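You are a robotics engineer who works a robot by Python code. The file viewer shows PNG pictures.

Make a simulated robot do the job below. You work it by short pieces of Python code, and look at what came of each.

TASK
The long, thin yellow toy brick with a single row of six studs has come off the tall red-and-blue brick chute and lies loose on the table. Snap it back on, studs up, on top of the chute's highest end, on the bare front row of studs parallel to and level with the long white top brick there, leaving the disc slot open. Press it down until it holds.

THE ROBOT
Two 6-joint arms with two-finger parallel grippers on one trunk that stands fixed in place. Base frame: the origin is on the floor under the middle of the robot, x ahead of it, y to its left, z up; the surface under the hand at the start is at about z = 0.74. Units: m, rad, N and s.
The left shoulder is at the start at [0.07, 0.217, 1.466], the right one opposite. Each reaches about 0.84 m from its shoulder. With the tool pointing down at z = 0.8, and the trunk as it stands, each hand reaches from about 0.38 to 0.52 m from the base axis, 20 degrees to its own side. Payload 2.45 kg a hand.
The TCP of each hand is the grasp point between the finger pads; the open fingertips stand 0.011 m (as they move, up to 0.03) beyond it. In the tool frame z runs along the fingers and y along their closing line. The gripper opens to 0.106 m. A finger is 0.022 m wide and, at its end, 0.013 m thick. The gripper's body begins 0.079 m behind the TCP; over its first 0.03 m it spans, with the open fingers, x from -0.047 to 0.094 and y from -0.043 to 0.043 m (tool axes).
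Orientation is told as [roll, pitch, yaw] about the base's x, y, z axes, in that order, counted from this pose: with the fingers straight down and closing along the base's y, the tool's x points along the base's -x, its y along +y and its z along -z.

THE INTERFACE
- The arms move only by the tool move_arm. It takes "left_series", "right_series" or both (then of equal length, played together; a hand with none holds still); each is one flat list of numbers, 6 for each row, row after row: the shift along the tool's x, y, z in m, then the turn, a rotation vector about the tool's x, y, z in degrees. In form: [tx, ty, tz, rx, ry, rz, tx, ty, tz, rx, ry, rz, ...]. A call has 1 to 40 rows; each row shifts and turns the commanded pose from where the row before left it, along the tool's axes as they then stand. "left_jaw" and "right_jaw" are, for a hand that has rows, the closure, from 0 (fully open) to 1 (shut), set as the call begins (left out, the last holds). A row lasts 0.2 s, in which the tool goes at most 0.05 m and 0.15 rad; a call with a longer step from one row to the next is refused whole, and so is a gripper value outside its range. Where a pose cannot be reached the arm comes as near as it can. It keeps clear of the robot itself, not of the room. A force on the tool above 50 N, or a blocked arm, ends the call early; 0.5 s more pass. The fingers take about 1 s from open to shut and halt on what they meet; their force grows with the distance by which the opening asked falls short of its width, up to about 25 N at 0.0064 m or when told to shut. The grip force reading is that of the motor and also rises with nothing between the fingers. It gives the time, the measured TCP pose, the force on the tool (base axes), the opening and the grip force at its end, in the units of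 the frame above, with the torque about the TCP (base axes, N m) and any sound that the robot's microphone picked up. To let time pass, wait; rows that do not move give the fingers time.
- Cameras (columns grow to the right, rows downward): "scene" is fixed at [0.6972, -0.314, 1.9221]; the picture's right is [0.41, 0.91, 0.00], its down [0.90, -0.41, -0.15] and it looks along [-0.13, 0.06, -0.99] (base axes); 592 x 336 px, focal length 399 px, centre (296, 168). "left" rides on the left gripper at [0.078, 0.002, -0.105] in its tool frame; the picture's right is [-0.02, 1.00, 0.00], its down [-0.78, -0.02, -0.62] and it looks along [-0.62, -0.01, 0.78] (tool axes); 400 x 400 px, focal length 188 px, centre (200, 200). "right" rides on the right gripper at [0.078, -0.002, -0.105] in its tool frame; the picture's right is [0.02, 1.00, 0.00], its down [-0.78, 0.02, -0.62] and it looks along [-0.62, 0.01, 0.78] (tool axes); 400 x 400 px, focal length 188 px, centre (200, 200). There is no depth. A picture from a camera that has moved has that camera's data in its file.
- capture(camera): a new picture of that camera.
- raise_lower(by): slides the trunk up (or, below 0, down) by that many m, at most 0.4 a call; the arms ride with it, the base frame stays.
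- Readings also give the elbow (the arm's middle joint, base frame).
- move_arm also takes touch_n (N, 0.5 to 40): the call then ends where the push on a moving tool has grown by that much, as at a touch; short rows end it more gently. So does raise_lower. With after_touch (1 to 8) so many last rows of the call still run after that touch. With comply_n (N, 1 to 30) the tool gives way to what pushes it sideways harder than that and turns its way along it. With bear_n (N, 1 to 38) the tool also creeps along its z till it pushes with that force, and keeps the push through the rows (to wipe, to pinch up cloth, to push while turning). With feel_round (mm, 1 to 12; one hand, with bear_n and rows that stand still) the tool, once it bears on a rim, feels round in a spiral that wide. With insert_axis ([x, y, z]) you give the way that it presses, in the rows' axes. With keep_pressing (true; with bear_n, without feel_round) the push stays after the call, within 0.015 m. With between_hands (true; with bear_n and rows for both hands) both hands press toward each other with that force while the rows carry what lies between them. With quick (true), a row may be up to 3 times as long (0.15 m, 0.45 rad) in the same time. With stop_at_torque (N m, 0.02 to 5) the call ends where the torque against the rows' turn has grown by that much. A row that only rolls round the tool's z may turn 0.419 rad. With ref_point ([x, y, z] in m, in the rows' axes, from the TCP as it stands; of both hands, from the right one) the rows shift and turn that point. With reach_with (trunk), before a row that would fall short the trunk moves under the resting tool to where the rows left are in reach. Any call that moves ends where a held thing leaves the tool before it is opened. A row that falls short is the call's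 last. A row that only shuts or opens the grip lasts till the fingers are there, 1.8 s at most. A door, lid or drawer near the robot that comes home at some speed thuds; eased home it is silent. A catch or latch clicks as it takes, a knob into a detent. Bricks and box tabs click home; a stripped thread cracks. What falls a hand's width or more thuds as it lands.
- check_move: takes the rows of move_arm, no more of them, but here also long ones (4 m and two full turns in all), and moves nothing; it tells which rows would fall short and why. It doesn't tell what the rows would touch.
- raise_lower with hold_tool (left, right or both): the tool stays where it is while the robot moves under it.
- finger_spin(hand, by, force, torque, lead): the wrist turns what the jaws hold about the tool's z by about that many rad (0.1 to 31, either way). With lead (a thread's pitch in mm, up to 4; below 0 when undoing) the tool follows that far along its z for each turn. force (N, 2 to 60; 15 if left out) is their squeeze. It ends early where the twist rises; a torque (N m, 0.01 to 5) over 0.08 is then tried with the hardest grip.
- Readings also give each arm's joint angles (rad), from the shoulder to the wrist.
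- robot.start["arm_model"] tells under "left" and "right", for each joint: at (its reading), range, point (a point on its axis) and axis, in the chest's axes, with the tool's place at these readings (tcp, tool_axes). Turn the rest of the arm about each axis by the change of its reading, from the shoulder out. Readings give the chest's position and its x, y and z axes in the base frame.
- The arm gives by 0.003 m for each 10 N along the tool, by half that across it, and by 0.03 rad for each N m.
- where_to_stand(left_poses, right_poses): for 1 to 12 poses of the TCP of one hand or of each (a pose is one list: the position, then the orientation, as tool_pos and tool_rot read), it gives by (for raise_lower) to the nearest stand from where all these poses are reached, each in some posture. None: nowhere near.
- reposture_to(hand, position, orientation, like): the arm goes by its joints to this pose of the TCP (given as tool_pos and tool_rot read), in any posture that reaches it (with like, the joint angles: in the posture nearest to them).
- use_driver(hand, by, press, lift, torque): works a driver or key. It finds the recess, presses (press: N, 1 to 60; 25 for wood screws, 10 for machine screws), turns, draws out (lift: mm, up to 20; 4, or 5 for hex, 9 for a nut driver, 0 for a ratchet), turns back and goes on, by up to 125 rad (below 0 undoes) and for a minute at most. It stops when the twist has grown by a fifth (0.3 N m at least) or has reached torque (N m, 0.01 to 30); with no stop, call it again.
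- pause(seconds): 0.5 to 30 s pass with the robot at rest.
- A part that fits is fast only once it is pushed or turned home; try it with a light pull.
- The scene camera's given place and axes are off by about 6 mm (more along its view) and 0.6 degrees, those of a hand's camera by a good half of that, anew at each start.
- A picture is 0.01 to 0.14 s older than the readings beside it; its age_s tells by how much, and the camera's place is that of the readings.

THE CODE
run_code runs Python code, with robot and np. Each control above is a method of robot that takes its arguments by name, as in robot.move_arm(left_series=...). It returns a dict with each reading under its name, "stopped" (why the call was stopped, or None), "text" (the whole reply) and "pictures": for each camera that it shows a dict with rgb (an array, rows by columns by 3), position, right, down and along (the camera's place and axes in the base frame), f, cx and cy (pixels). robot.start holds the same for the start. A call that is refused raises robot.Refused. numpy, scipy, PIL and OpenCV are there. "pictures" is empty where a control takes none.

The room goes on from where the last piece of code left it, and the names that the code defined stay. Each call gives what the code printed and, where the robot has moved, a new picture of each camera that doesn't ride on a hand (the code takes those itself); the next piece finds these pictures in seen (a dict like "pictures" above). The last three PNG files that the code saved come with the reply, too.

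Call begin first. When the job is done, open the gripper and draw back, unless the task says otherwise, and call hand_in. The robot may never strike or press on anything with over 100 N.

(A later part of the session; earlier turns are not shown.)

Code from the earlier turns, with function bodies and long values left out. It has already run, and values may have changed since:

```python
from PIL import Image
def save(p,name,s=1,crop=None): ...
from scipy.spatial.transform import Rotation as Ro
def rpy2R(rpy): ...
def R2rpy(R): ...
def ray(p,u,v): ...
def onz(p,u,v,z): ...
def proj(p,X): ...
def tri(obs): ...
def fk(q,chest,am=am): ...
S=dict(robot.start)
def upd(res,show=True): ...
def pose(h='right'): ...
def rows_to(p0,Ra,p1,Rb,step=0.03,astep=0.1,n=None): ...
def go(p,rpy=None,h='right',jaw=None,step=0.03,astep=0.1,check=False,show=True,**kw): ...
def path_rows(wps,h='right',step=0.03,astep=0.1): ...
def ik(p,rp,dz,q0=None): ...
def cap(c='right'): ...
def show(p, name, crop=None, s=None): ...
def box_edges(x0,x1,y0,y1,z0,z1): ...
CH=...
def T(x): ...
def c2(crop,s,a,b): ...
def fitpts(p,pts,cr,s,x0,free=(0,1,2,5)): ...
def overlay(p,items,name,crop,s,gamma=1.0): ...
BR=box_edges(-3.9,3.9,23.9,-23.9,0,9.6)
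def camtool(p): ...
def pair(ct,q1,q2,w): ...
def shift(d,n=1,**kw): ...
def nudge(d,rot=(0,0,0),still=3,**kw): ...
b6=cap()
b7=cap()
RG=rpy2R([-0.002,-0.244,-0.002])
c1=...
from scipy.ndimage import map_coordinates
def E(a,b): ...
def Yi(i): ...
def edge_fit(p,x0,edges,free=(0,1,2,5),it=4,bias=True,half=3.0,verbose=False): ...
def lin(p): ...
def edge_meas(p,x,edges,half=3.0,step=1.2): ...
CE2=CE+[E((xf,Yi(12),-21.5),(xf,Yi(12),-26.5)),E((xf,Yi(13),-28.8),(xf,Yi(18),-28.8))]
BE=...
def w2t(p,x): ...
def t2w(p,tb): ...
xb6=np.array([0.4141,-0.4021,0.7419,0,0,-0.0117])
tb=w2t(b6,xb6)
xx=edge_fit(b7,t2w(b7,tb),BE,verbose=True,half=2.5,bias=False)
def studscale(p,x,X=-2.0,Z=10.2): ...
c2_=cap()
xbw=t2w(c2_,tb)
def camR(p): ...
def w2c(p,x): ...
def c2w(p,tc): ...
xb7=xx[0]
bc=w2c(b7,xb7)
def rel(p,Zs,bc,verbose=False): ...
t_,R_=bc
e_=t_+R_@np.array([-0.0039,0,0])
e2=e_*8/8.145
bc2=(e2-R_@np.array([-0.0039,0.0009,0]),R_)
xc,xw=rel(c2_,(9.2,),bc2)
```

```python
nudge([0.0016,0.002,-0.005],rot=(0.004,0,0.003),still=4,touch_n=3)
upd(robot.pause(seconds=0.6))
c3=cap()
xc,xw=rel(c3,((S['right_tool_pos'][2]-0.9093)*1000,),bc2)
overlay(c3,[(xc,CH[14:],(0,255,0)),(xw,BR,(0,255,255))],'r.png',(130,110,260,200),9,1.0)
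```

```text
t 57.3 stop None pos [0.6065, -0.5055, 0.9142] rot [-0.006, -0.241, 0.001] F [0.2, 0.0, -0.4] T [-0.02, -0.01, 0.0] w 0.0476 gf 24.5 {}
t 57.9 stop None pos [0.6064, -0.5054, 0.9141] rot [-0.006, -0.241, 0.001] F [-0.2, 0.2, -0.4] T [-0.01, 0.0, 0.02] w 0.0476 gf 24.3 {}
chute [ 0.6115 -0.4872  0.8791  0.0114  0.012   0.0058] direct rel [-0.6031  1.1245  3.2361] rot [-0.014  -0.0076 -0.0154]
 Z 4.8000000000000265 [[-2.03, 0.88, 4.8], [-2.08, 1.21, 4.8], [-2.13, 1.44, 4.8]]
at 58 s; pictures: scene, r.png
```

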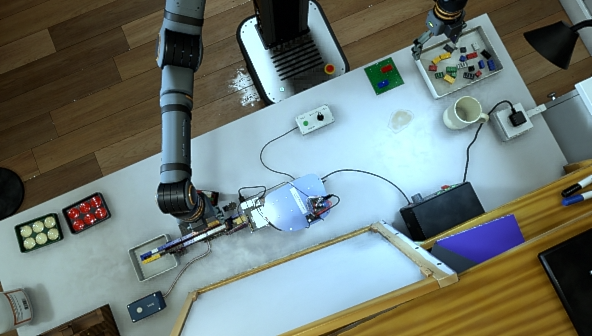

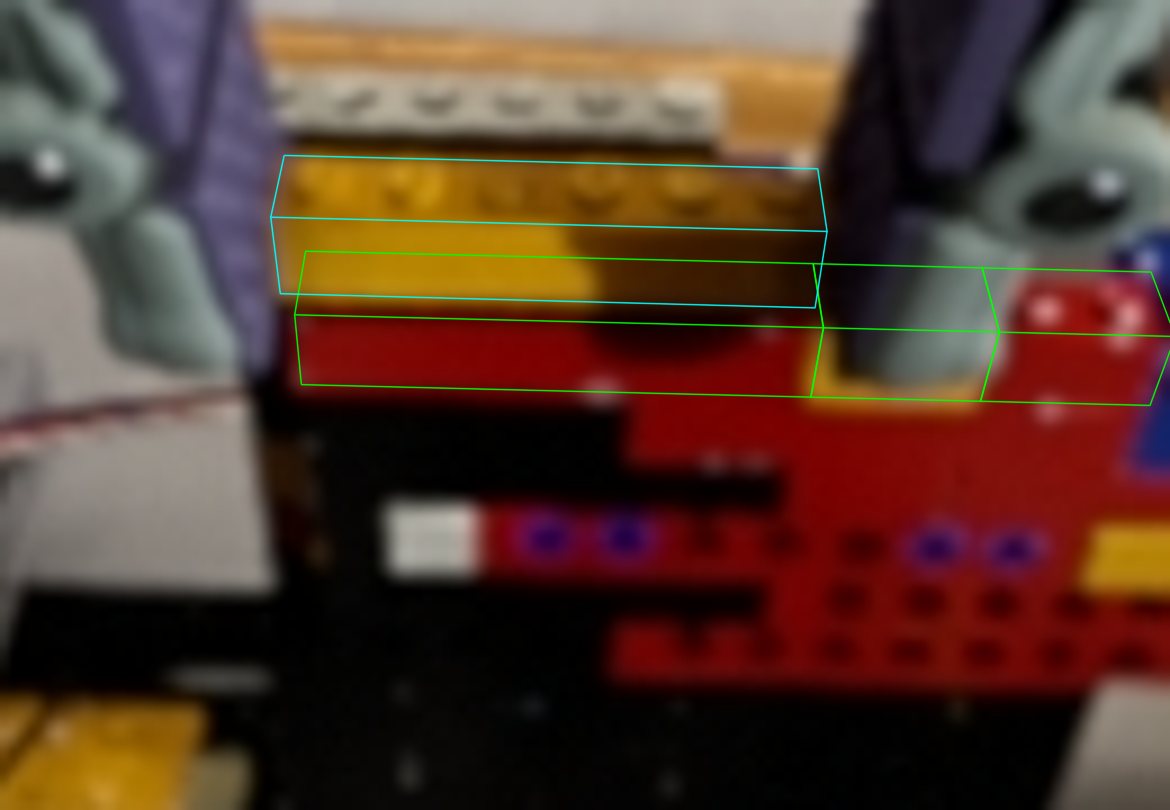

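```python
CE2=[e for i,e in enumerate(CE2) if i not in (4,5,6)]
xc,xw=rel(c3,(4.8,),bc2,True)
nudge([0.0009,-0.001,-0.0005],still=4)
for i in range(7):
    res=nudge([0,0,-0.0006],still=4)
    if res['right_contact_force'][2]>1.5: break
c4=cap()
xc,xw=rel(c4,(1.7,),bc2,True)
overlay(c4,[(xc,CH[14:],(0,255,0)),(xw,BR,(0,255,255))],'r.png',(130,110,260,200),9,1.0)
show(c4,'r2.png',(130,110,260,200),9)
```

```text
{0: -0.07, 1: 0.26, 2: -0.11, 3: 0.09, 4: 0.07, 5: -0.12, 6: 0.17, 7: 0.23, 8: 0.16, 9: -0.13, 10: -0.12, 11: -0.26, 12: 0.0, 13: -0.06, 14: -0.21, 15: 0.13}
chute [ 0.6122 -0.4868  0.8781 -0.0001  0.012  -0.0017] direct rel [-1.1068  0.7088  4.0091] rot [-0.0025 -0.0075 -0.0078]
 Z 4.8 [[-1.76, 0.58, 4.8], [-1.87, 0.74, 4.8], [-1.98, 0.87, 4.8]]
t 59.0 stop None pos [0.6069, -0.5061, 0.9128] rot [-0.006, -0.241, 0.001] F [-0.1, -1.1, 0.7] T [0.01, -0.02, 0.0] w 0.0476 gf 24.6 {}
t 60.1 stop None pos [0.6085, -0.5059, 0.9127] rot [-0.006, -0.241, 0.001] F [0.1, 0.3, 0.1] T [-0.01, -0.01, -0.02] w 0.0476 gf 24.5 {}
t 61.2 stop None pos [0.6076, -0.5052, 0.9117] rot [-0.006, -0.241, 0.001] F [0.3, -0.3, -0.2] T [0.0, 0.0, 0.0] w 0.0476 gf 24.7 {}
t 62.3 stop None pos [0.6075, -0.5054, 0.9107] rot [-0.006, -0.241, 0.001] F [0.5, 0.8, 0.1] T [-0.01, 0.0, 0.05] w 0.0476 gf 24.4 {}
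t 63.4 stop None pos [0.6079, -0.5053, 0.9102] rot [-0.006, -0.241, 0.001] F [0.1, -0.6, 0.8] T [0.01, -0.01, -0.02] w 0.0476 gf 24.9 {}
t 64.5 stop None pos [0.6066, -0.5062, 0.9104] rot [-0.006, -0.241, 0.001] F [0.7, -0.2, 0.2] T [0.01, 0.0, -0.03] w 0.0476 gf 24.5 {}
t 65.6 stop None pos [0.6066, -0.5062, 0.9104] rot [-0.006, -0.241, 0.001] F [0.8, 0.1, 0.8] T [-0.01, -0.01, 0.04] w 0.0476 gf 24.4 {}
t 66.7 stop None pos [0.6076, -0.5059, 0.9111] rot [-0.006, -0.241, 0.001] F [0.4, 0.6, -0.1] T [0.01, 0.0, 0.01] w 0.0476 gf 24.4 {}
{0: -0.14, 1: 0.14, 2: -0.19, 3: 0.17, 4: 0.04, 5: -0.02, 6: 0.41, 7: 0.42, 8: -0.13, 9: -0.08, 10: -0.11, 11: -0.09, 12: -0.04, 13: -0.28, 14: -0.15, 15: 0.14}
chute [ 0.6122 -0.4878  0.8795 -0.0013  0.012  -0.    ] direct rel [0.7646 0.8286 0.1358] rot [-0.0014 -0.0077 -0.0082]
 Z 1.7 [[-0.57, 0.57, 1.7], [-0.71, 0.86, 1.7], [-0.85, 1.13, 1.7]]
at 67 s; pictures: scene, r.png, r2.png
```

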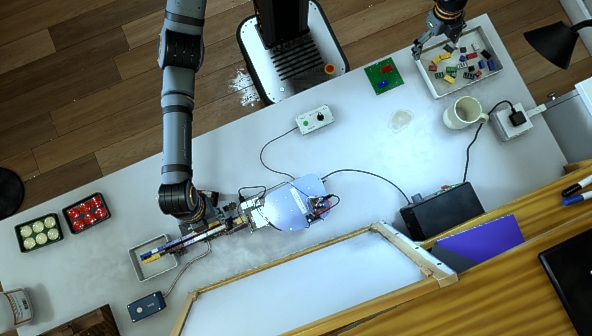

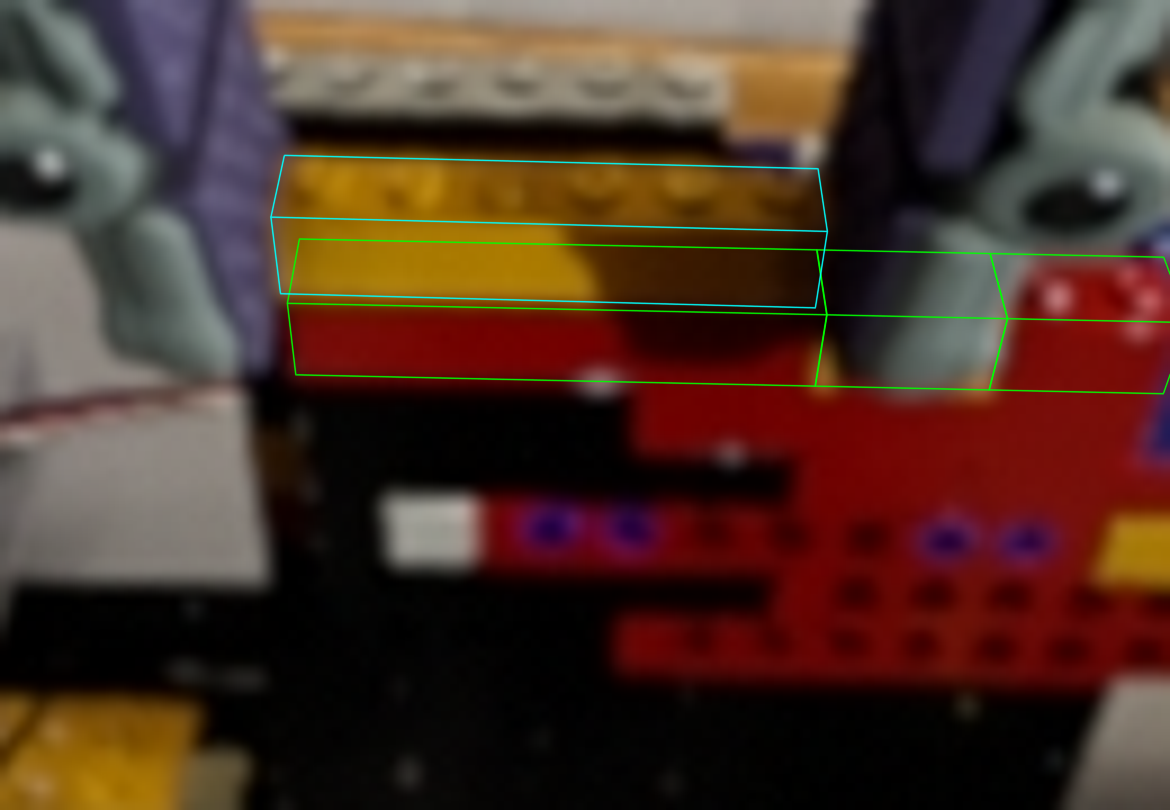

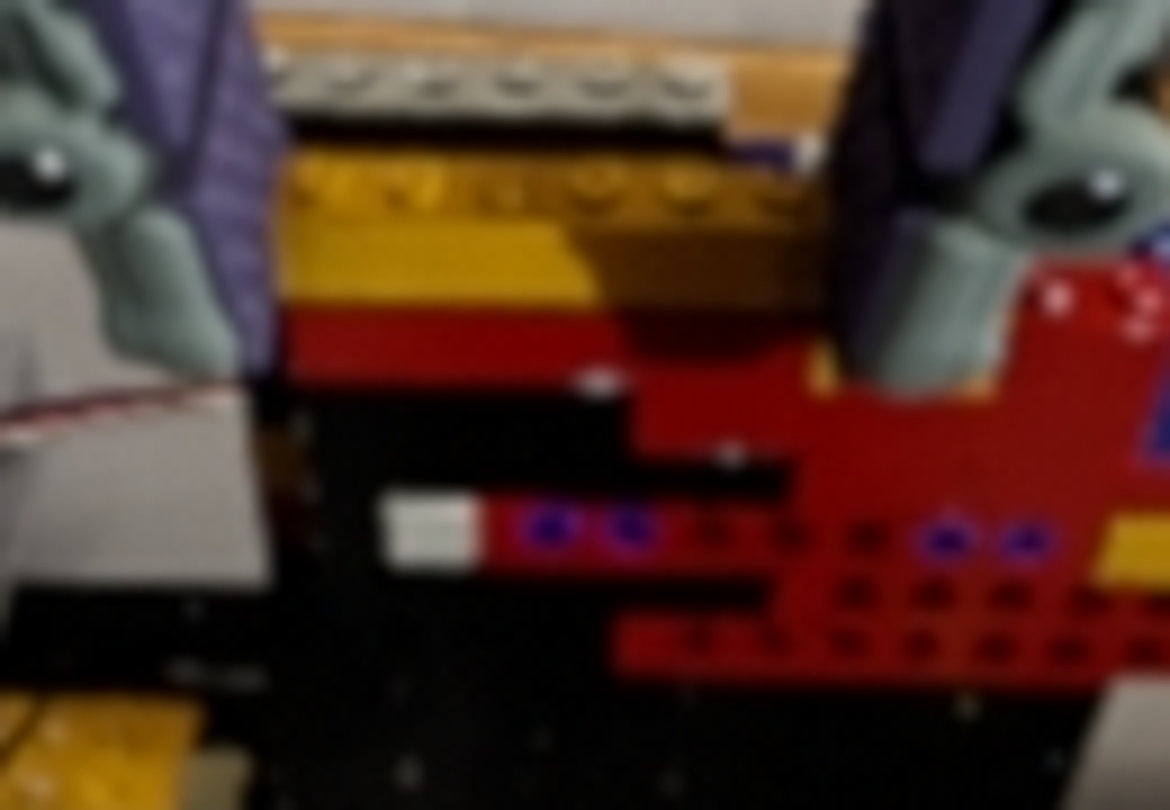

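```python
nudge([0.0003,-0.0007,0],still=4)
for i in range(5):
    res=nudge([0,0,-0.0005],still=5)
    if res['right_contact_force'][2]>2.5: break
c5=cap()
xc,xw=rel(c5,(1.7,1.0),bc2,True)
show(c5,'r2.png',(130,110,260,200),9)
```

```text
t 67.8 stop None pos [0.6078, -0.5051, 0.911] rot [-0.006, -0.241, 0.001] F [-0.2, -0.1, 0.2] T [-0.03, 0.02, -0.02] w 0.0476 gf 23.7 {}
t 69.1 stop None pos [0.6092, -0.5074, 0.9089] rot [-0.006, -0.241, 0.001] F [-0.3, -0.6, -0.1] T [0.0, -0.04, 0.03] w 0.0476 gf 24.6 {}
t 70.4 stop None pos [0.6077, -0.5057, 0.9096] rot [-0.006, -0.241, 0.001] F [0.0, -0.5, 1.1] T [0.06, -0.02, -0.04] w 0.0476 gf 24.5 {}
t 71.7 stop None pos [0.6081, -0.5057, 0.908] rot [-0.006, -0.241, 0.001] F [0.5, 1.1, 0.9] T [-0.03, 0.0, 0.0] w 0.0476 gf 24.8 {}
t 73.0 stop None pos [0.6081, -0.5057, 0.908] rot [-0.006, -0.241, 0.001] F [0.3, 0.3, 1.0] T [0.02, 0.0, 0.0] w 0.0476 gf 24.9 {}
t 74.3 stop None pos [0.6069, -0.5063, 0.9079] rot [-0.006, -0.241, 0.001] F [0.5, -1.0, 1.9] T [0.01, -0.02, -0.05] w 0.0476 gf 24.9 {}
{0: -0.09, 1: 0.55, 2: -0.29, 3: 0.33, 4: 0.29, 5: -0.07, 6: 0.62, 7: 0.18, 8: -0.07, 9: -0.02, 10: -0.12, 11: -0.05, 12: -0.08, 13: -0.51, 14: -0.21, 15: 0.08}
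chute [ 0.6105 -0.4875  0.8782 -0.0076  0.012  -0.0038] direct rel [ 1.6164 -0.1896 -2.0346] rot [ 0.0062 -0.0078 -0.0043]
 Z 1.7 [[-1.68, -0.88, 1.7], [-1.87, -0.23, 1.7], [-2.07, 0.46, 1.7]]
 Z 1.0 [[-1.03, -0.74, 1.0], [-1.22, -0.22, 1.0], [-1.42, 0.35, 1.0]]
at 74 s; pictures: scene, r2.png
```

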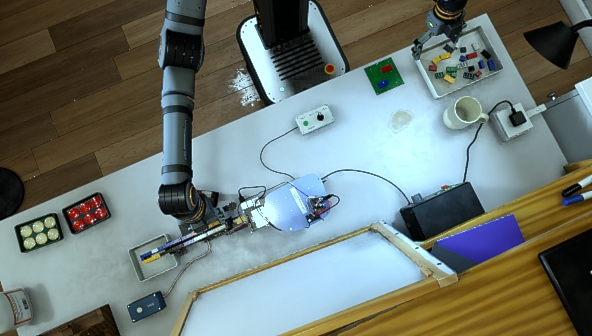

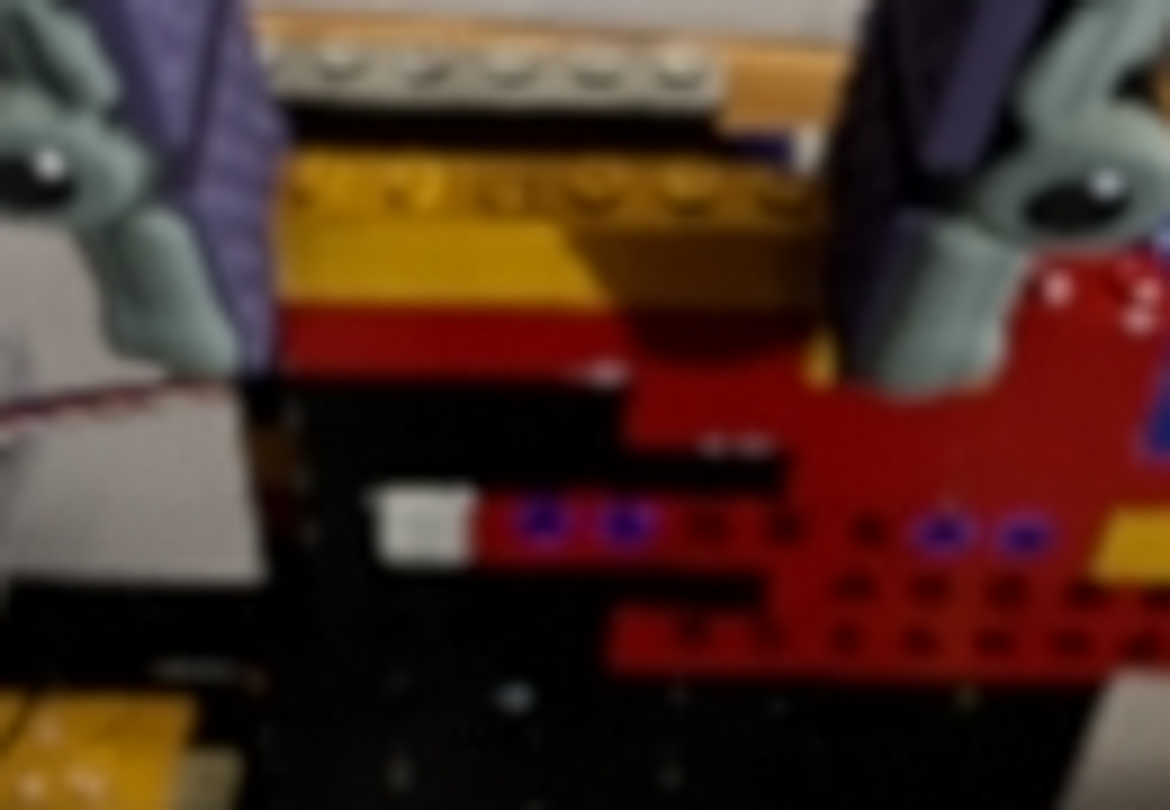

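```python
known=set(robot.start.keys())
def extra(res):
    for ln in res['text'].split('\n'):
        if not ln.startswith(('time_s','left','right_','right joints','trunk','chest')): print('   >>',ln)
for i in range(6):
    res=nudge([0.00009,0,-0.0008],still=4);extra(res)
    F=res['right_contact_force']
    if F[2]>13 or np.hypot(F[0],F[1])>3.5: break
c6=cap()
xc,xw=rel(c6,(0,),bc2,True)
show(c6,'r2.png',(130,110,260,200),9)
```

```text
t 75.4 stop None pos [0.607, -0.5066, 0.9078] rot [-0.006, -0.243, 0.001] F [-1.2, 0.1, 3.2] T [0.02, -0.03, -0.01] w 0.0476 gf 24.3 {}
t 76.5 stop None pos [0.6072, -0.5067, 0.9077] rot [-0.006, -0.244, 0.001] F [-0.4, 0.4, 4.4] T [0.05, -0.04, 0.0] w 0.0476 gf 24.9 {}
t 77.6 stop None pos [0.6085, -0.5063, 0.9068] rot [-0.004, -0.246, 0.001] F [-0.5, 0.1, 6.9] T [0.09, -0.05, -0.03] w 0.0476 gf 24.5 {}
t 78.7 stop None pos [0.6081, -0.5066, 0.9067] rot [-0.003, -0.246, -0.001] F [0.6, -1.1, 5.6] T [0.05, -0.11, 0.02] w 0.0476 gf 24.4 {}
t 79.8 stop None pos [0.6075, -0.5072, 0.9075] rot [-0.003, -0.246, -0.001] F [0.2, 0.3, 6.3] T [0.02, -0.08, 0.02] w 0.0476 gf 25.1 {}
t 80.9 stop None pos [0.6079, -0.5073, 0.9075] rot [-0.003, -0.246, -0.001] F [-0.6, 0.7, 7.7] T [0.07, -0.02, 0.01] w 0.0476 gf 24.3 {}
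{0: -0.02, 1: 0.38, 2: -0.32, 3: 0.2, 4: -0.01, 5: 0.26, 6: 0.45, 7: 0.4, 8: 0.06, 9: -0.1, 10: -0.09, 11: -0.21, 12: 0.0, 13: -0.23, 14: -0.25, 15: 0.11}
chute [ 0.6124 -0.4872  0.879   0.0018  0.012   0.001 ] direct rel [ 2.12   -0.4629 -2.2206] rot [-0.0014 -0.0155 -0.0088]
 Z 0 [[0.12, -0.85, 0.0], [-0.02, -0.44, 0.0], [-0.17, -0.03, 0.0]]
at 81 s; pictures: scene, r2.png
```

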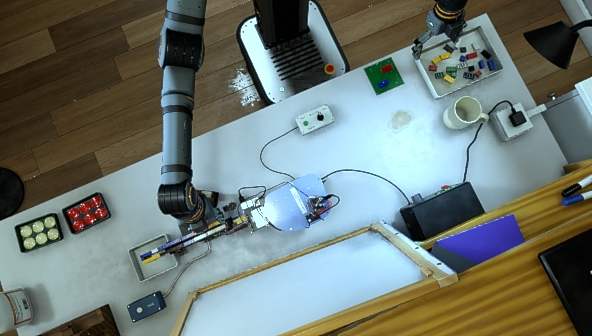

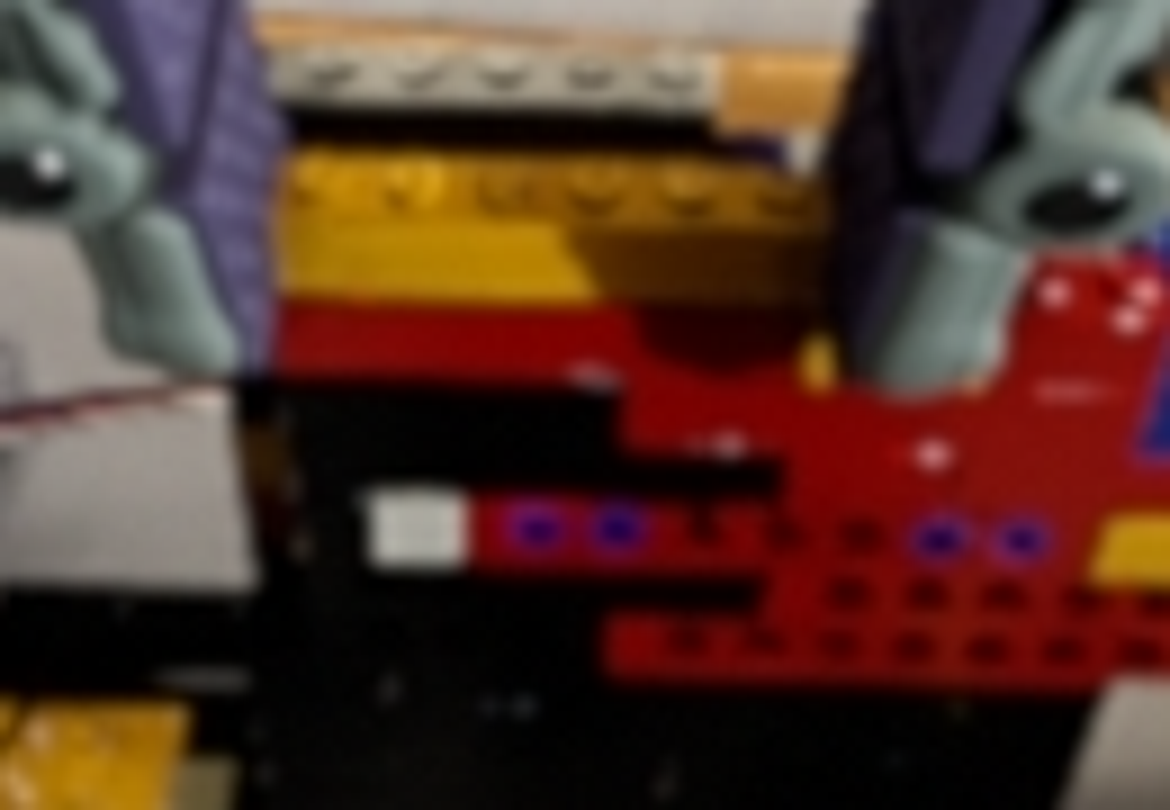

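```python
import matplotlib
```

```text
Traceback (most recent call last):
  File "code34", line 2, in <module>
    import matplotlib
ModuleNotFoundError: No module named 'matplotlib'
at 81 s; pictures: none, as the robot has not moved
```

```python
ims=[]
for nm,p in (('c2',c2_),('c3',c3),('c4',c4),('c5',c5),('c6',c6)):
    xw=c2w(p,bc2)
    m=edge_meas(p,xw,[E((-3.9,20,0),(-3.9,0,0)),E((-3.9,-8,0),(-3.9,-20,0)),E((-3.9,20,9.6),(-3.9,2,9.6)),E((-3.9,-6,9.6),(-3.9,-20,9.6)),E((3.9,20,9.6),(3.9,2,9.6)),E((3.9,-2,9.6),(3.9,-14,9.6))],2.5)
    print(nm,[round(float(np.mean([a[5] for a in m if a[0]==k] or [np.nan])),2) for k in range(6)],p['position'],p['tp'])
    if nm!='c2':
        a=np.asarray(p['rgb']).astype(float)/255
        ims.append(np.array(Image.fromarray((a**.7*255).astype('uint8')).crop((155,148,240,198)).rotate(180).resize((680,400),Image.BICUBIC)))
Image.fromarray(np.vstack([np.hstack(ims[:2]),np.hstack(ims[2:])])).save('r.png')
print(S['chest position'],S['trunk travel left (down, up)'])
```

```text
c2 [0.12, 0.4, -0.31, 0.04, 0.16, -0.13] [ 0.5029 -0.5106  1.0019] [ 0.6051 -0.5088  0.9187]
c3 [0.1, 0.22, -0.3, 0.13, 0.22, 0.02] [ 0.5044 -0.5062  0.9958] [ 0.6064 -0.5054  0.9141]
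c4 [0.04, nan, -0.07, 0.06, 0.08, -0.13] [ 0.5063 -0.5072  0.9933] [ 0.6076 -0.5059  0.9111]
c5 [0.21, nan, -0.12, 0.03, 0.06, -0.17] [ 0.5053 -0.5081  0.99  ] [ 0.6069 -0.5063  0.9079]
c6 [-0.19, nan, -0.37, 0.15, 0.05, -0.15] [ 0.507  -0.5083  0.9896] [ 0.6079 -0.5073  0.9075]
[0.0019, 0.0003, 1.2674] [-0.739, 0.201]
at 81 s; pictures: r.png
```

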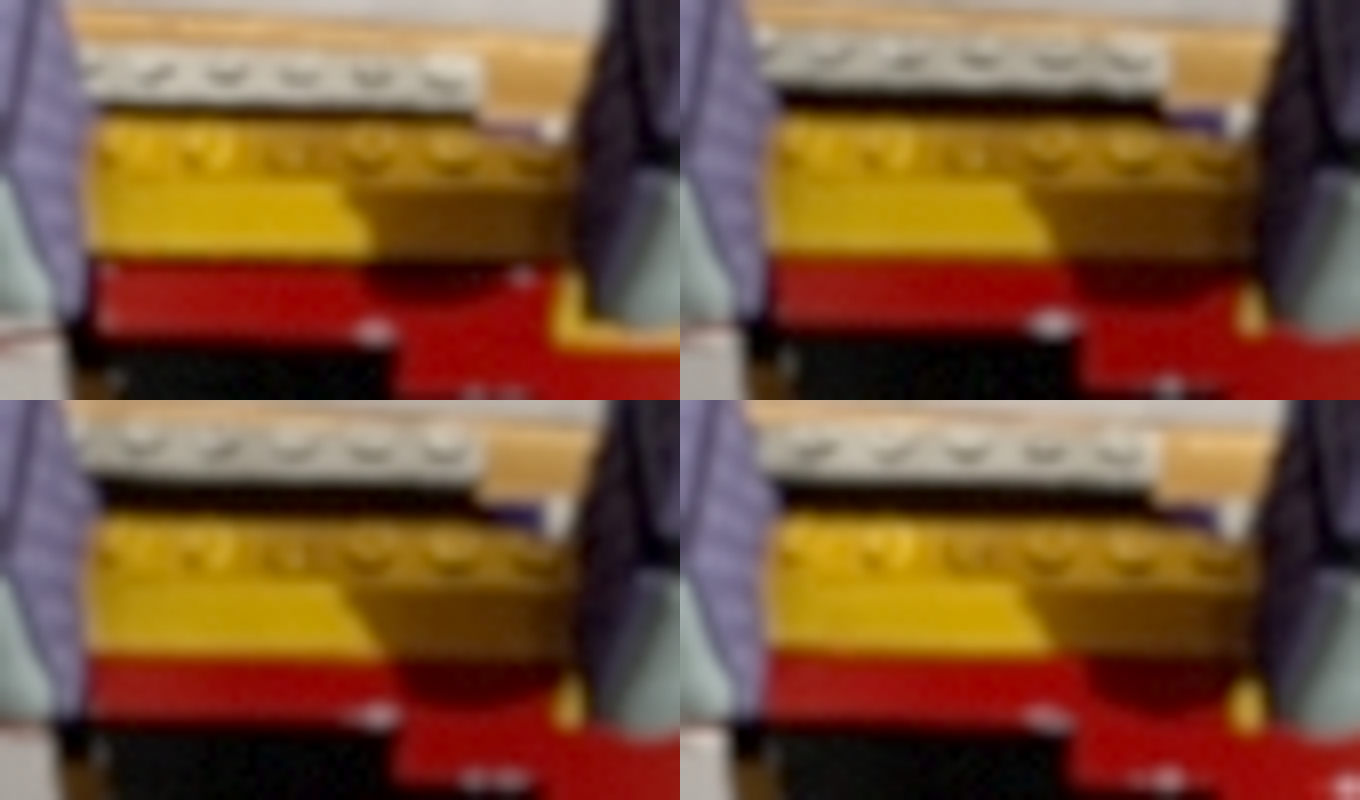

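```python
clicked=False
for i in range(10):
    res=nudge([0.00008,0,-0.001],still=4);extra(res)
    F=res['right_contact_force']
    if 'click' in res['text']: clicked=True;break
    if F[2]>19 or np.hypot(F[0],F[1])>3.5: break
c7=cap()
xc,xw=rel(c7,(0,),bc2,True)
show(c7,'r2.png',(130,110,260,200),9)
print(res['text'])
```

```text
t 82.0 stop None pos [0.6091, -0.5065, 0.9066] rot [-0.004, -0.249, 0.0] F [-0.8, 0.2, 9.8] T [0.08, -0.09, 0.01] w 0.0476 gf 23.8 {}
t 83.1 stop None pos [0.6091, -0.5062, 0.9065] rot [-0.006, -0.253, -0.001] F [-0.2, -1.1, 12.6] T [0.1, -0.09, 0.0] w 0.0476 gf 25.1 {}
t 84.2 stop None pos [0.6093, -0.5061, 0.906] rot [-0.006, -0.253, 0.0] F [-1.6, 0.4, 13.5] T [0.09, -0.08, 0.01] w 0.0476 gf 25.2 {}
t 85.3 stop None pos [0.6096, -0.5061, 0.9059] rot [-0.006, -0.254, 0.0] F [0.0, -0.1, 14.9] T [0.02, -0.13, -0.04] w 0.0476 gf 25.2 {}
t 86.4 stop None pos [0.6093, -0.5056, 0.9056] rot [-0.008, -0.257, 0.002] F [0.0, -1.0, 18.3] T [0.0, -0.19, -0.03] w 0.0476 gf 24.2 {}
t 87.5 stop None pos [0.6088, -0.5056, 0.9055] rot [-0.008, -0.257, 0.002] F [1.1, -1.1, 17.1] T [0.04, -0.19, 0.01] w 0.0476 gf 24.5 {}
t 88.6 stop None pos [0.6077, -0.5055, 0.9063] rot [-0.008, -0.257, 0.002] F [0.3, -0.6, 18.7] T [0.03, -0.17, 0.0] w 0.0476 gf 24.7 {}
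t 89.7 stop None pos [0.6078, -0.5055, 0.9062] rot [-0.01, -0.257, 0.002] F [0.2, -0.3, 20.0] T [-0.03, -0.2, -0.01] w 0.0476 gf 24.7 {}
{0: -0.06, 1: 0.42, 2: -0.29, 3: 0.29, 4: 0.12, 5: 0.14, 6: 0.5, 7: 0.2, 8: -0.05, 9: -0.06, 10: -0.13, 11: -0.11, 12: -0.05, 13: -0.44, 14: -0.31, 15: 0.14}
chute [ 0.6115 -0.4864  0.8781  0.0003  0.012  -0.0011] direct rel [ 3.394   0.0282 -3.7045] rot [-0.0053 -0.0257 -0.0063]
 Z 0 [[-0.23, -0.66, 0.0], [-0.26, 0.05, 0.0], [-0.28, 0.72, 0.0]]
time_s: 89.7
left_tool_pos: [0.4182, 0.2433, 0.902]
left_tool_rot: [-0.003, -0.26, 0.007]
left_contact_force: [0.6, -0.5, 0.1]
left_mean force: [0.04, -0.04, 0.17]
left_ft_torque: [-0.02, 0.0, -0.05]
left_grip_width: 0.106
left_grip_force: 0.2
left_joint angles: [-0.096, 0.192, 0.0, 2.208, 0.185, -1.841, 0.124]
left_elbow: [0.0717, 0.2749, 0.9736]
right_tool_pos: [0.6078, -0.5055, 0.9062]
right_tool_rot: [-0.01, -0.257, 0.002]
right_contact_force: [0.2, -0.3, 20.0]
right_mean force: [-0.09, 0.07, 20.21]
right_ft_torque: [-0.03, -0.2, -0.01]
right_grip_width: 0.0476
right_grip_force: 24.7
right_joint angles: [0.714, 0.588, 0.0, 0.906, 0.518, -1.454, -0.353]
right_elbow: [0.2552, -0.3804, 1.0996]
right joints allow a turn about the tool's z of: [3.316, -2.618]
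trunk travel left (down, up): [-0.739, 0.201]
chest position: [0.0007, 0.0013, 1.2675]
chest axes: [[1.0, 0.0, 0.0002], [0.0, 1.0, -0.0015], [-0.0002, 0.0015, 1.0]]
at 90 s; pictures: scene, r2.png
```

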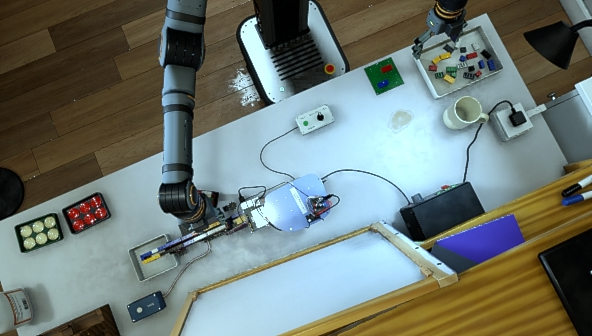

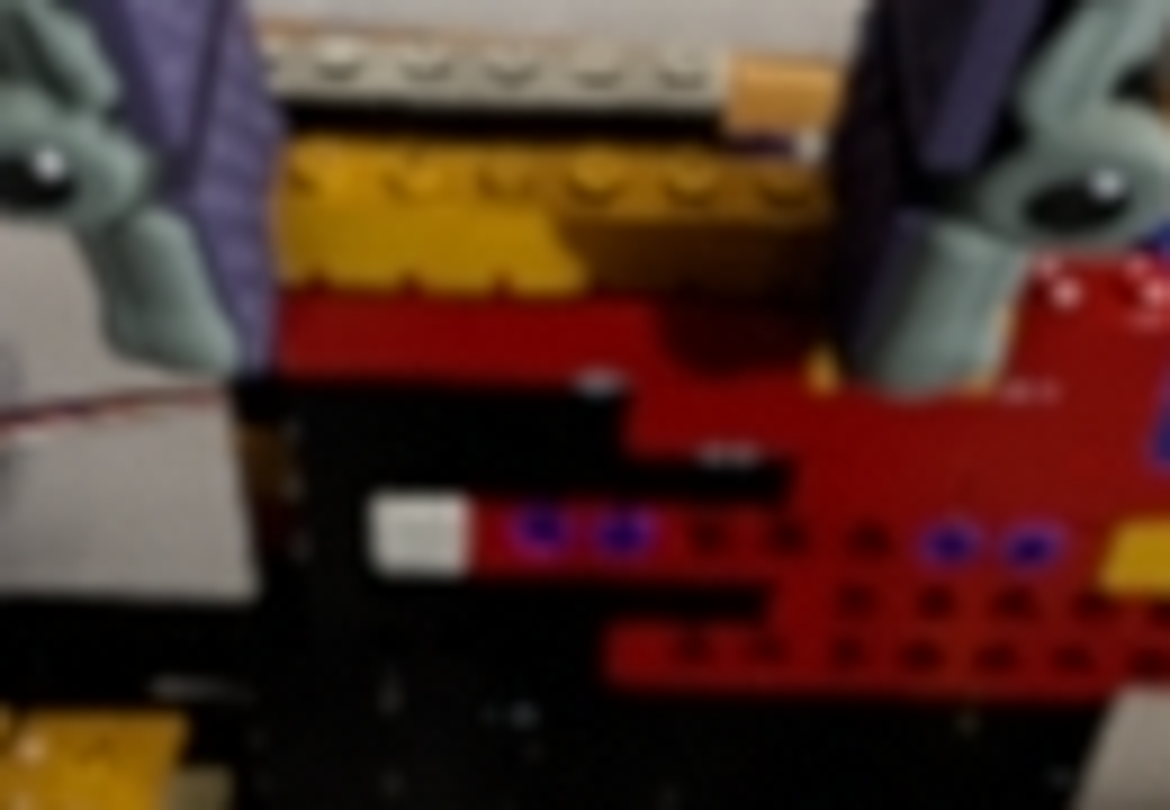

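```python
p0,Ra=pose()
upd(robot.move_arm(right_series=rows_to(p0,Ra,p0+np.array([-0.0012,0,0.012]),Ra,n=8)+[0.]*18))
c8=cap();show(c8,'r.png',(130,110,260,200),9)
upd(robot.move_arm(right_series=rows_to(p0,Ra,p0+np.array([-0.001,0,0.012]),Ra,n=6)+[0.]*24))
c9=cap();show(c9,'r2.png',(130,110,260,200),9)
xc,xw=rel(c9,(8,),bc2,True)
```

```text
t 96.4 stop None pos [0.608, -0.506, 0.9071] rot [-0.004, -0.242, 0.0] F [-0.2, -1.1, 3.3] T [-0.03, 0.02, 0.03] w 0.0476 gf 24.8 {}
t 99.1 stop None pos [0.6062, -0.5063, 0.9177] rot [-0.004, -0.242, 0.0] F [0.5, -0.2, -0.8] T [0.0, -0.01, 0.02] w 0.0476 gf 24.5 {}
{0: -0.03, 1: 0.19, 2: -0.14, 3: 0.17, 4: -0.01, 5: -0.28, 6: 0.29, 7: 0.35, 8: 0.25, 9: -0.11, 10: -0.07, 11: -0.2, 12: 0.14, 13: 0.0, 14: -0.22, 15: 0.1}
chute [ 0.6126 -0.4874  0.8775 -0.0004  0.012  -0.0032] direct rel [ 0.3452 -0.2019  8.409 ] rot [-0.0012 -0.0094 -0.0065]
 Z 8 [[0.8, -0.11, 8.0], [0.69, -0.17, 8.0], [0.58, -0.24, 8.0]]
at 99 s; pictures: scene, r.png, r2.png
```

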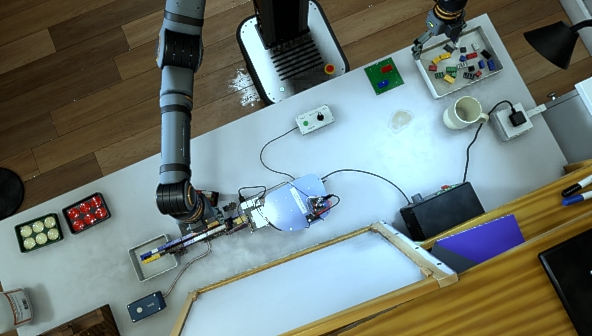

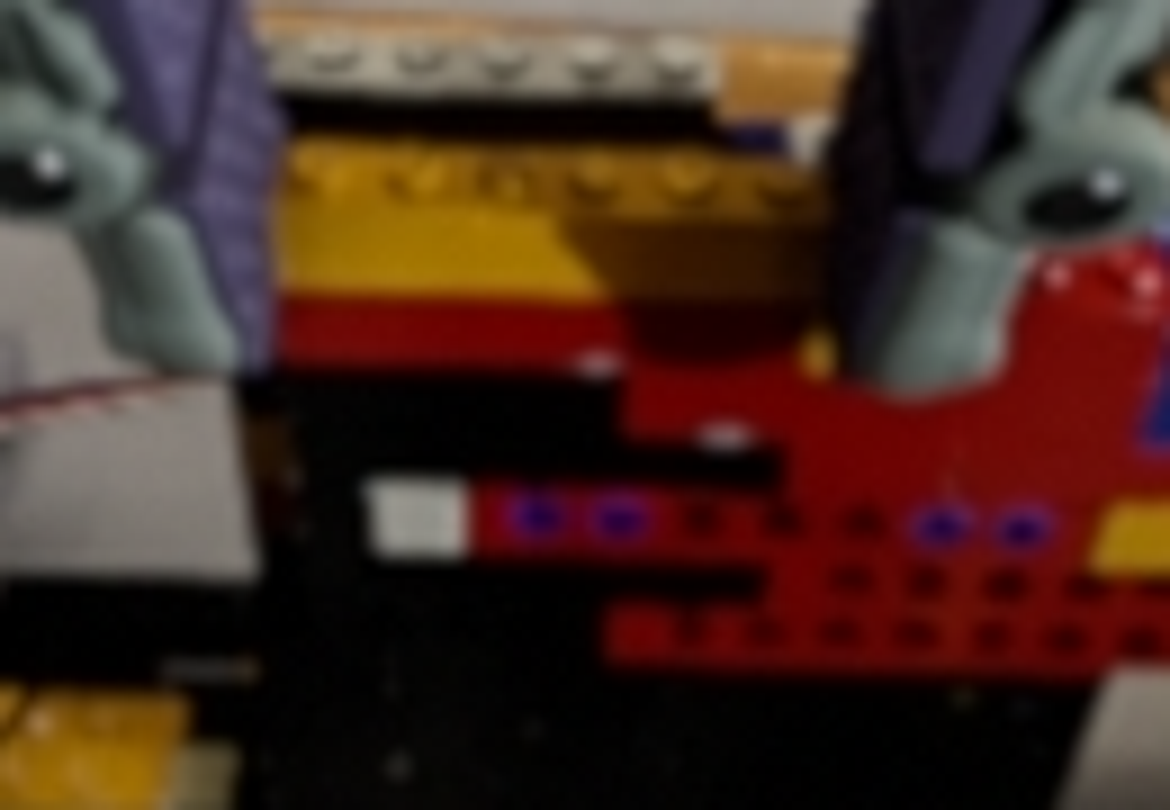

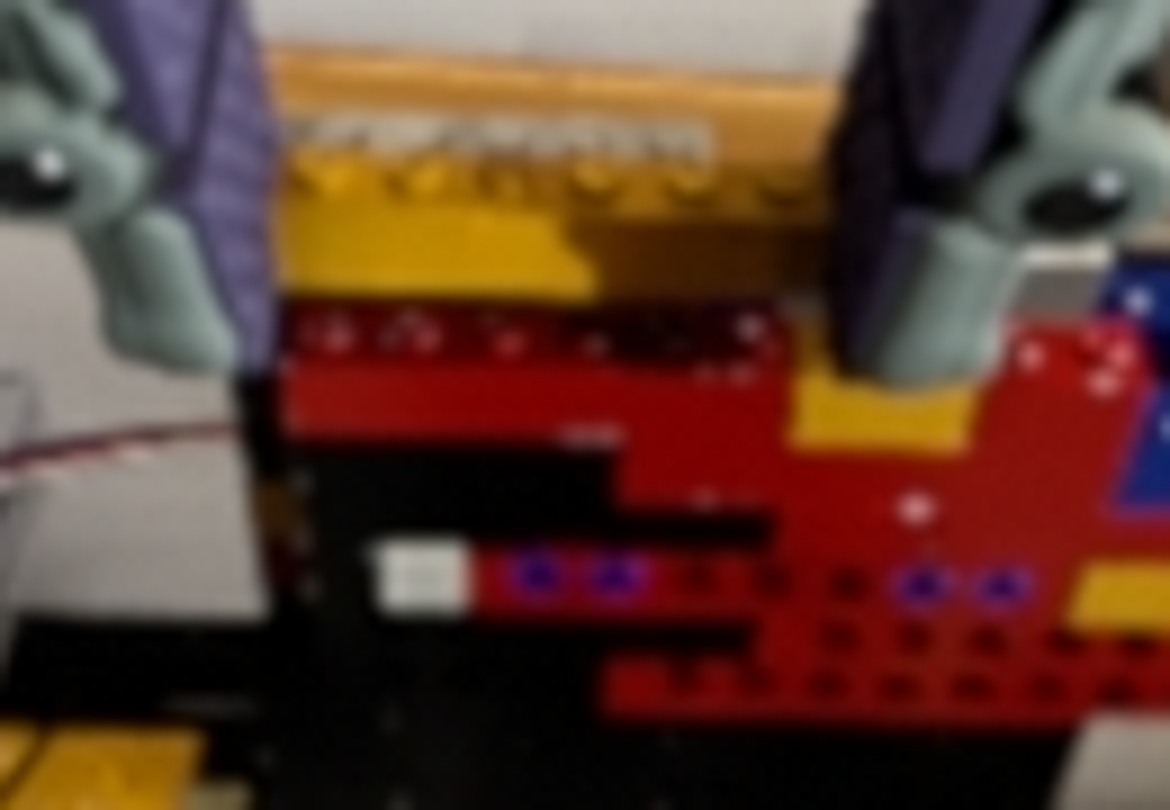

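```python
def meas(p,Z=0.0):
    xc=edge_fit(p,[0.612,-0.488,0.878,0,0.012,-0.003],CE2,free=(0,1,2,3,5))[0]
    t,Rr=T(xc);xw=c2w(p,bc3);tb_,Rb=T(xw);o=Rr.T@(p['position']-t)
    m=edge_meas(p,xw,[E((-3.9,20,0),(-3.9,0,0)),E((-3.9,-8,0),(-3.9,-20,0)),E((-3.9,-6,9.6),(-3.9,-20,9.6)),E((3.9,20,9.6),(3.9,-14,9.6))],2.5)
    Xs=[]
    for k in (0,1):
        v=[]
        for a in m:
            if a[0]==k:
                d=Rr.T@ray(p,*a[2])[1];e=o+d*(Z/1000-o[2])/d[2];v.append(e[0]*1000+3.9)
        Xs.append(round(float(np.median(v)),2) if v else None)
    print('  X(edge)',Xs,'direct',np.round((Rr.T@(tb_-t)-[0,-0.02,0])*1000,2),'rot',np.round(Ro.from_matrix(Rr.T@Rb).as_rotvec(),3),'ingrip px',[round(float(np.median([a[5] for a in m if a[0]==k] or [np.nan])),2) for k in range(4)],'chute',xc[:3])
    return Xs
t_,R_=bc2;bc3=(t_+R_@np.array([0,0,0.001]),R_)
for p in (c4,c5,c6,c7,c8,c9): meas(p)
p0,Ra=pose()
upd(robot.move_arm(right_series=rows_to(p0,Ra,p0+np.array([0.0008,0,-0.009]),Ra,n=6)+[0.]*24))
d1=cap();meas(d1)
res=nudge([0,0,-0.002],still=4);extra(res)
d2=cap();meas(d2);show(d2,'r2.png',(130,110,260,200),9)
```

```text
X(edge) [0.9, None] direct [0.76 0.83 1.14] rot [-0.001 -0.008 -0.008] ingrip px [0.88, nan, 0.82, 0.79] chute [ 0.6122 -0.4878  0.8795]
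  X(edge) [-0.38, None] direct [ 1.61 -0.2  -1.03] rot [ 0.006 -0.008 -0.004] ingrip px [1.03, nan, 0.71, 0.79] chute [ 0.6105 -0.4875  0.8782]
  X(edge) [0.24, None] direct [ 2.1  -0.46 -1.22] rot [-0.001 -0.015 -0.009] ingrip px [0.64, nan, 0.74, 0.77] chute [ 0.6124 -0.4872  0.879 ]
  X(edge) [1.57, -0.49] direct [ 3.37  0.03 -2.7 ] rot [-0.005 -0.026 -0.006] ingrip px [-0.85, 1.06, 0.01, -0.22] chute [ 0.6115 -0.4864  0.8781]
  X(edge) [-0.59, None] direct [ 1.23 -0.51 -1.82] rot [ 0.004 -0.011 -0.005] ingrip px [0.13, nan, -0.11, -0.16] chute [ 0.6121 -0.4876  0.8792]
  X(edge) [9.24, 8.99] direct [ 0.34 -0.2   9.41] rot [-0.001 -0.009 -0.007] ingrip px [-0.05, 0.07, -0.1, -0.25] chute [ 0.6126 -0.4874  0.8775]
t 101.2 stop None pos [0.6074, -0.5069, 0.9086] rot [-0.004, -0.242, 0.0] F [0.3, -0.2, -0.6] T [0.01, -0.03, 0.02] w 0.0476 gf 24.6 {}
  X(edge) [2.01, 1.88] direct [ 1.35 -0.75  0.59] rot [ 0.005 -0.01  -0.004] ingrip px [-0.06, -0.08, -0.17, -0.22] chute [ 0.612  -0.4869  0.8788]
t 102.3 stop None pos [0.6081, -0.5073, 0.9087] rot [-0.004, -0.242, 0.0] F [-0.1, -0.3, 0.7] T [0.01, 0.02, -0.03] w 0.0476 gf 24.9 {}
  X(edge) [0.97, 0.63] direct [ 1.86 -0.94 -1.09] rot [-0.005 -0.01  -0.01 ] ingrip px [-0.1, 0.1, -0.17, -0.21] chute [ 0.6124 -0.488   0.879 ]
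at 102 s; pictures: scene, r2.png
```

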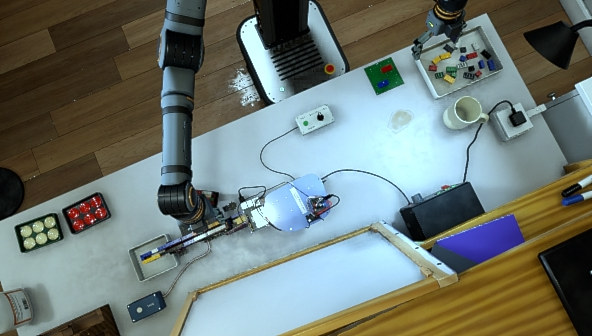

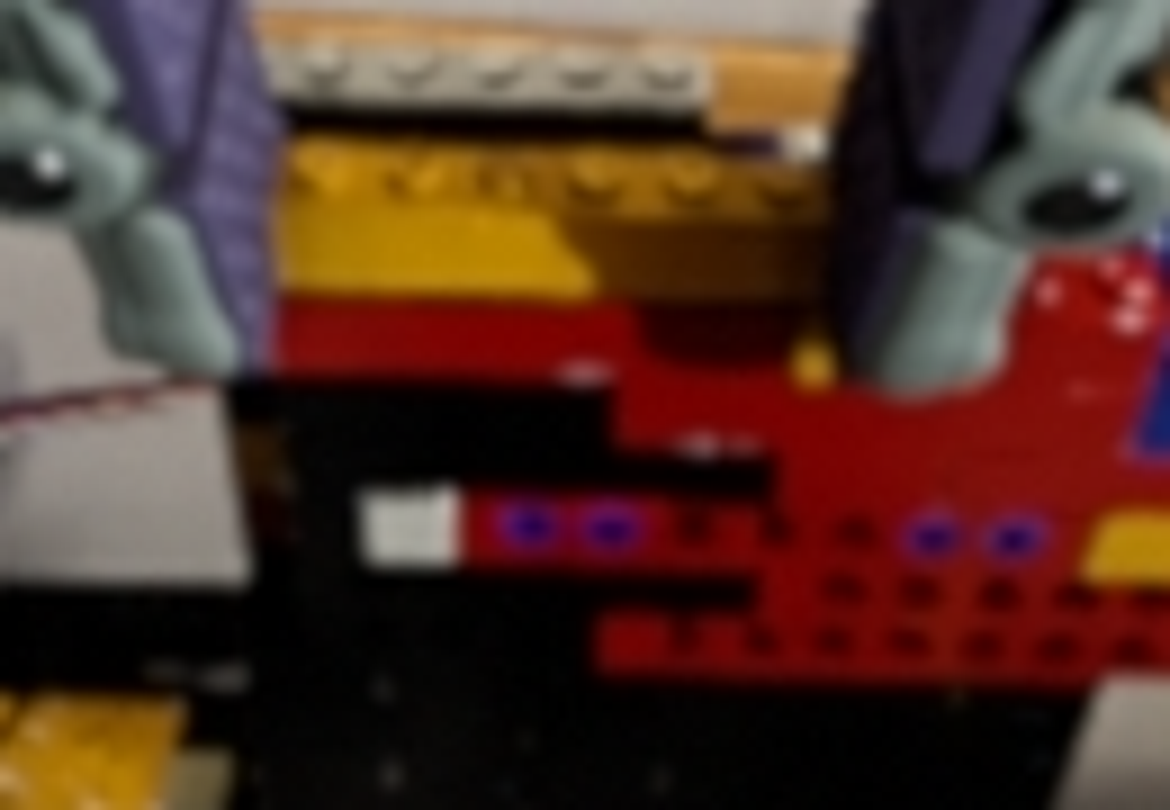

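```python
res=nudge([-0.0005,0.0008,-0.001],still=4);extra(res)
d3=cap();meas(d3)
for i in range(3):
    res=nudge([-0.00015,0,-0.002],still=4);extra(res);print('  mean',res.get('right_mean force'))
    d4=cap();Xs=meas(d4)
    if 'click' in res['text'] or abs(Xs[0])>0.9: break
show(d4,'r2.png',(130,110,260,200),9)
```

```text
t 103.4 stop None pos [0.6073, -0.5066, 0.9074] rot [-0.004, -0.242, 0.0] F [-0.4, 0.2, 1.0] T [-0.02, 0.01, 0.0] w 0.0476 gf 24.5 {}
  X(edge) [-0.69, -0.91] direct [ 1.04 -0.57 -1.81] rot [ 0.015 -0.011  0.002] ingrip px [0.12, 0.11, -0.14, -0.24] chute [ 0.6119 -0.4873  0.8795]
t 104.5 stop None pos [0.6068, -0.5065, 0.9071] rot [-0.005, -0.246, -0.001] F [-0.3, 0.1, 3.4] T [-0.04, -0.05, 0.0] w 0.0476 gf 25.1 {}
  mean [0.56, -0.31, 3.81]
  X(edge) [-1.43, None] direct [ 0.67 -0.01 -2.14] rot [-0.002 -0.014 -0.008] ingrip px [0.08, nan, -0.13, -0.23] chute [ 0.6116 -0.4872  0.8788]
at 105 s; pictures: scene, r2.png
```

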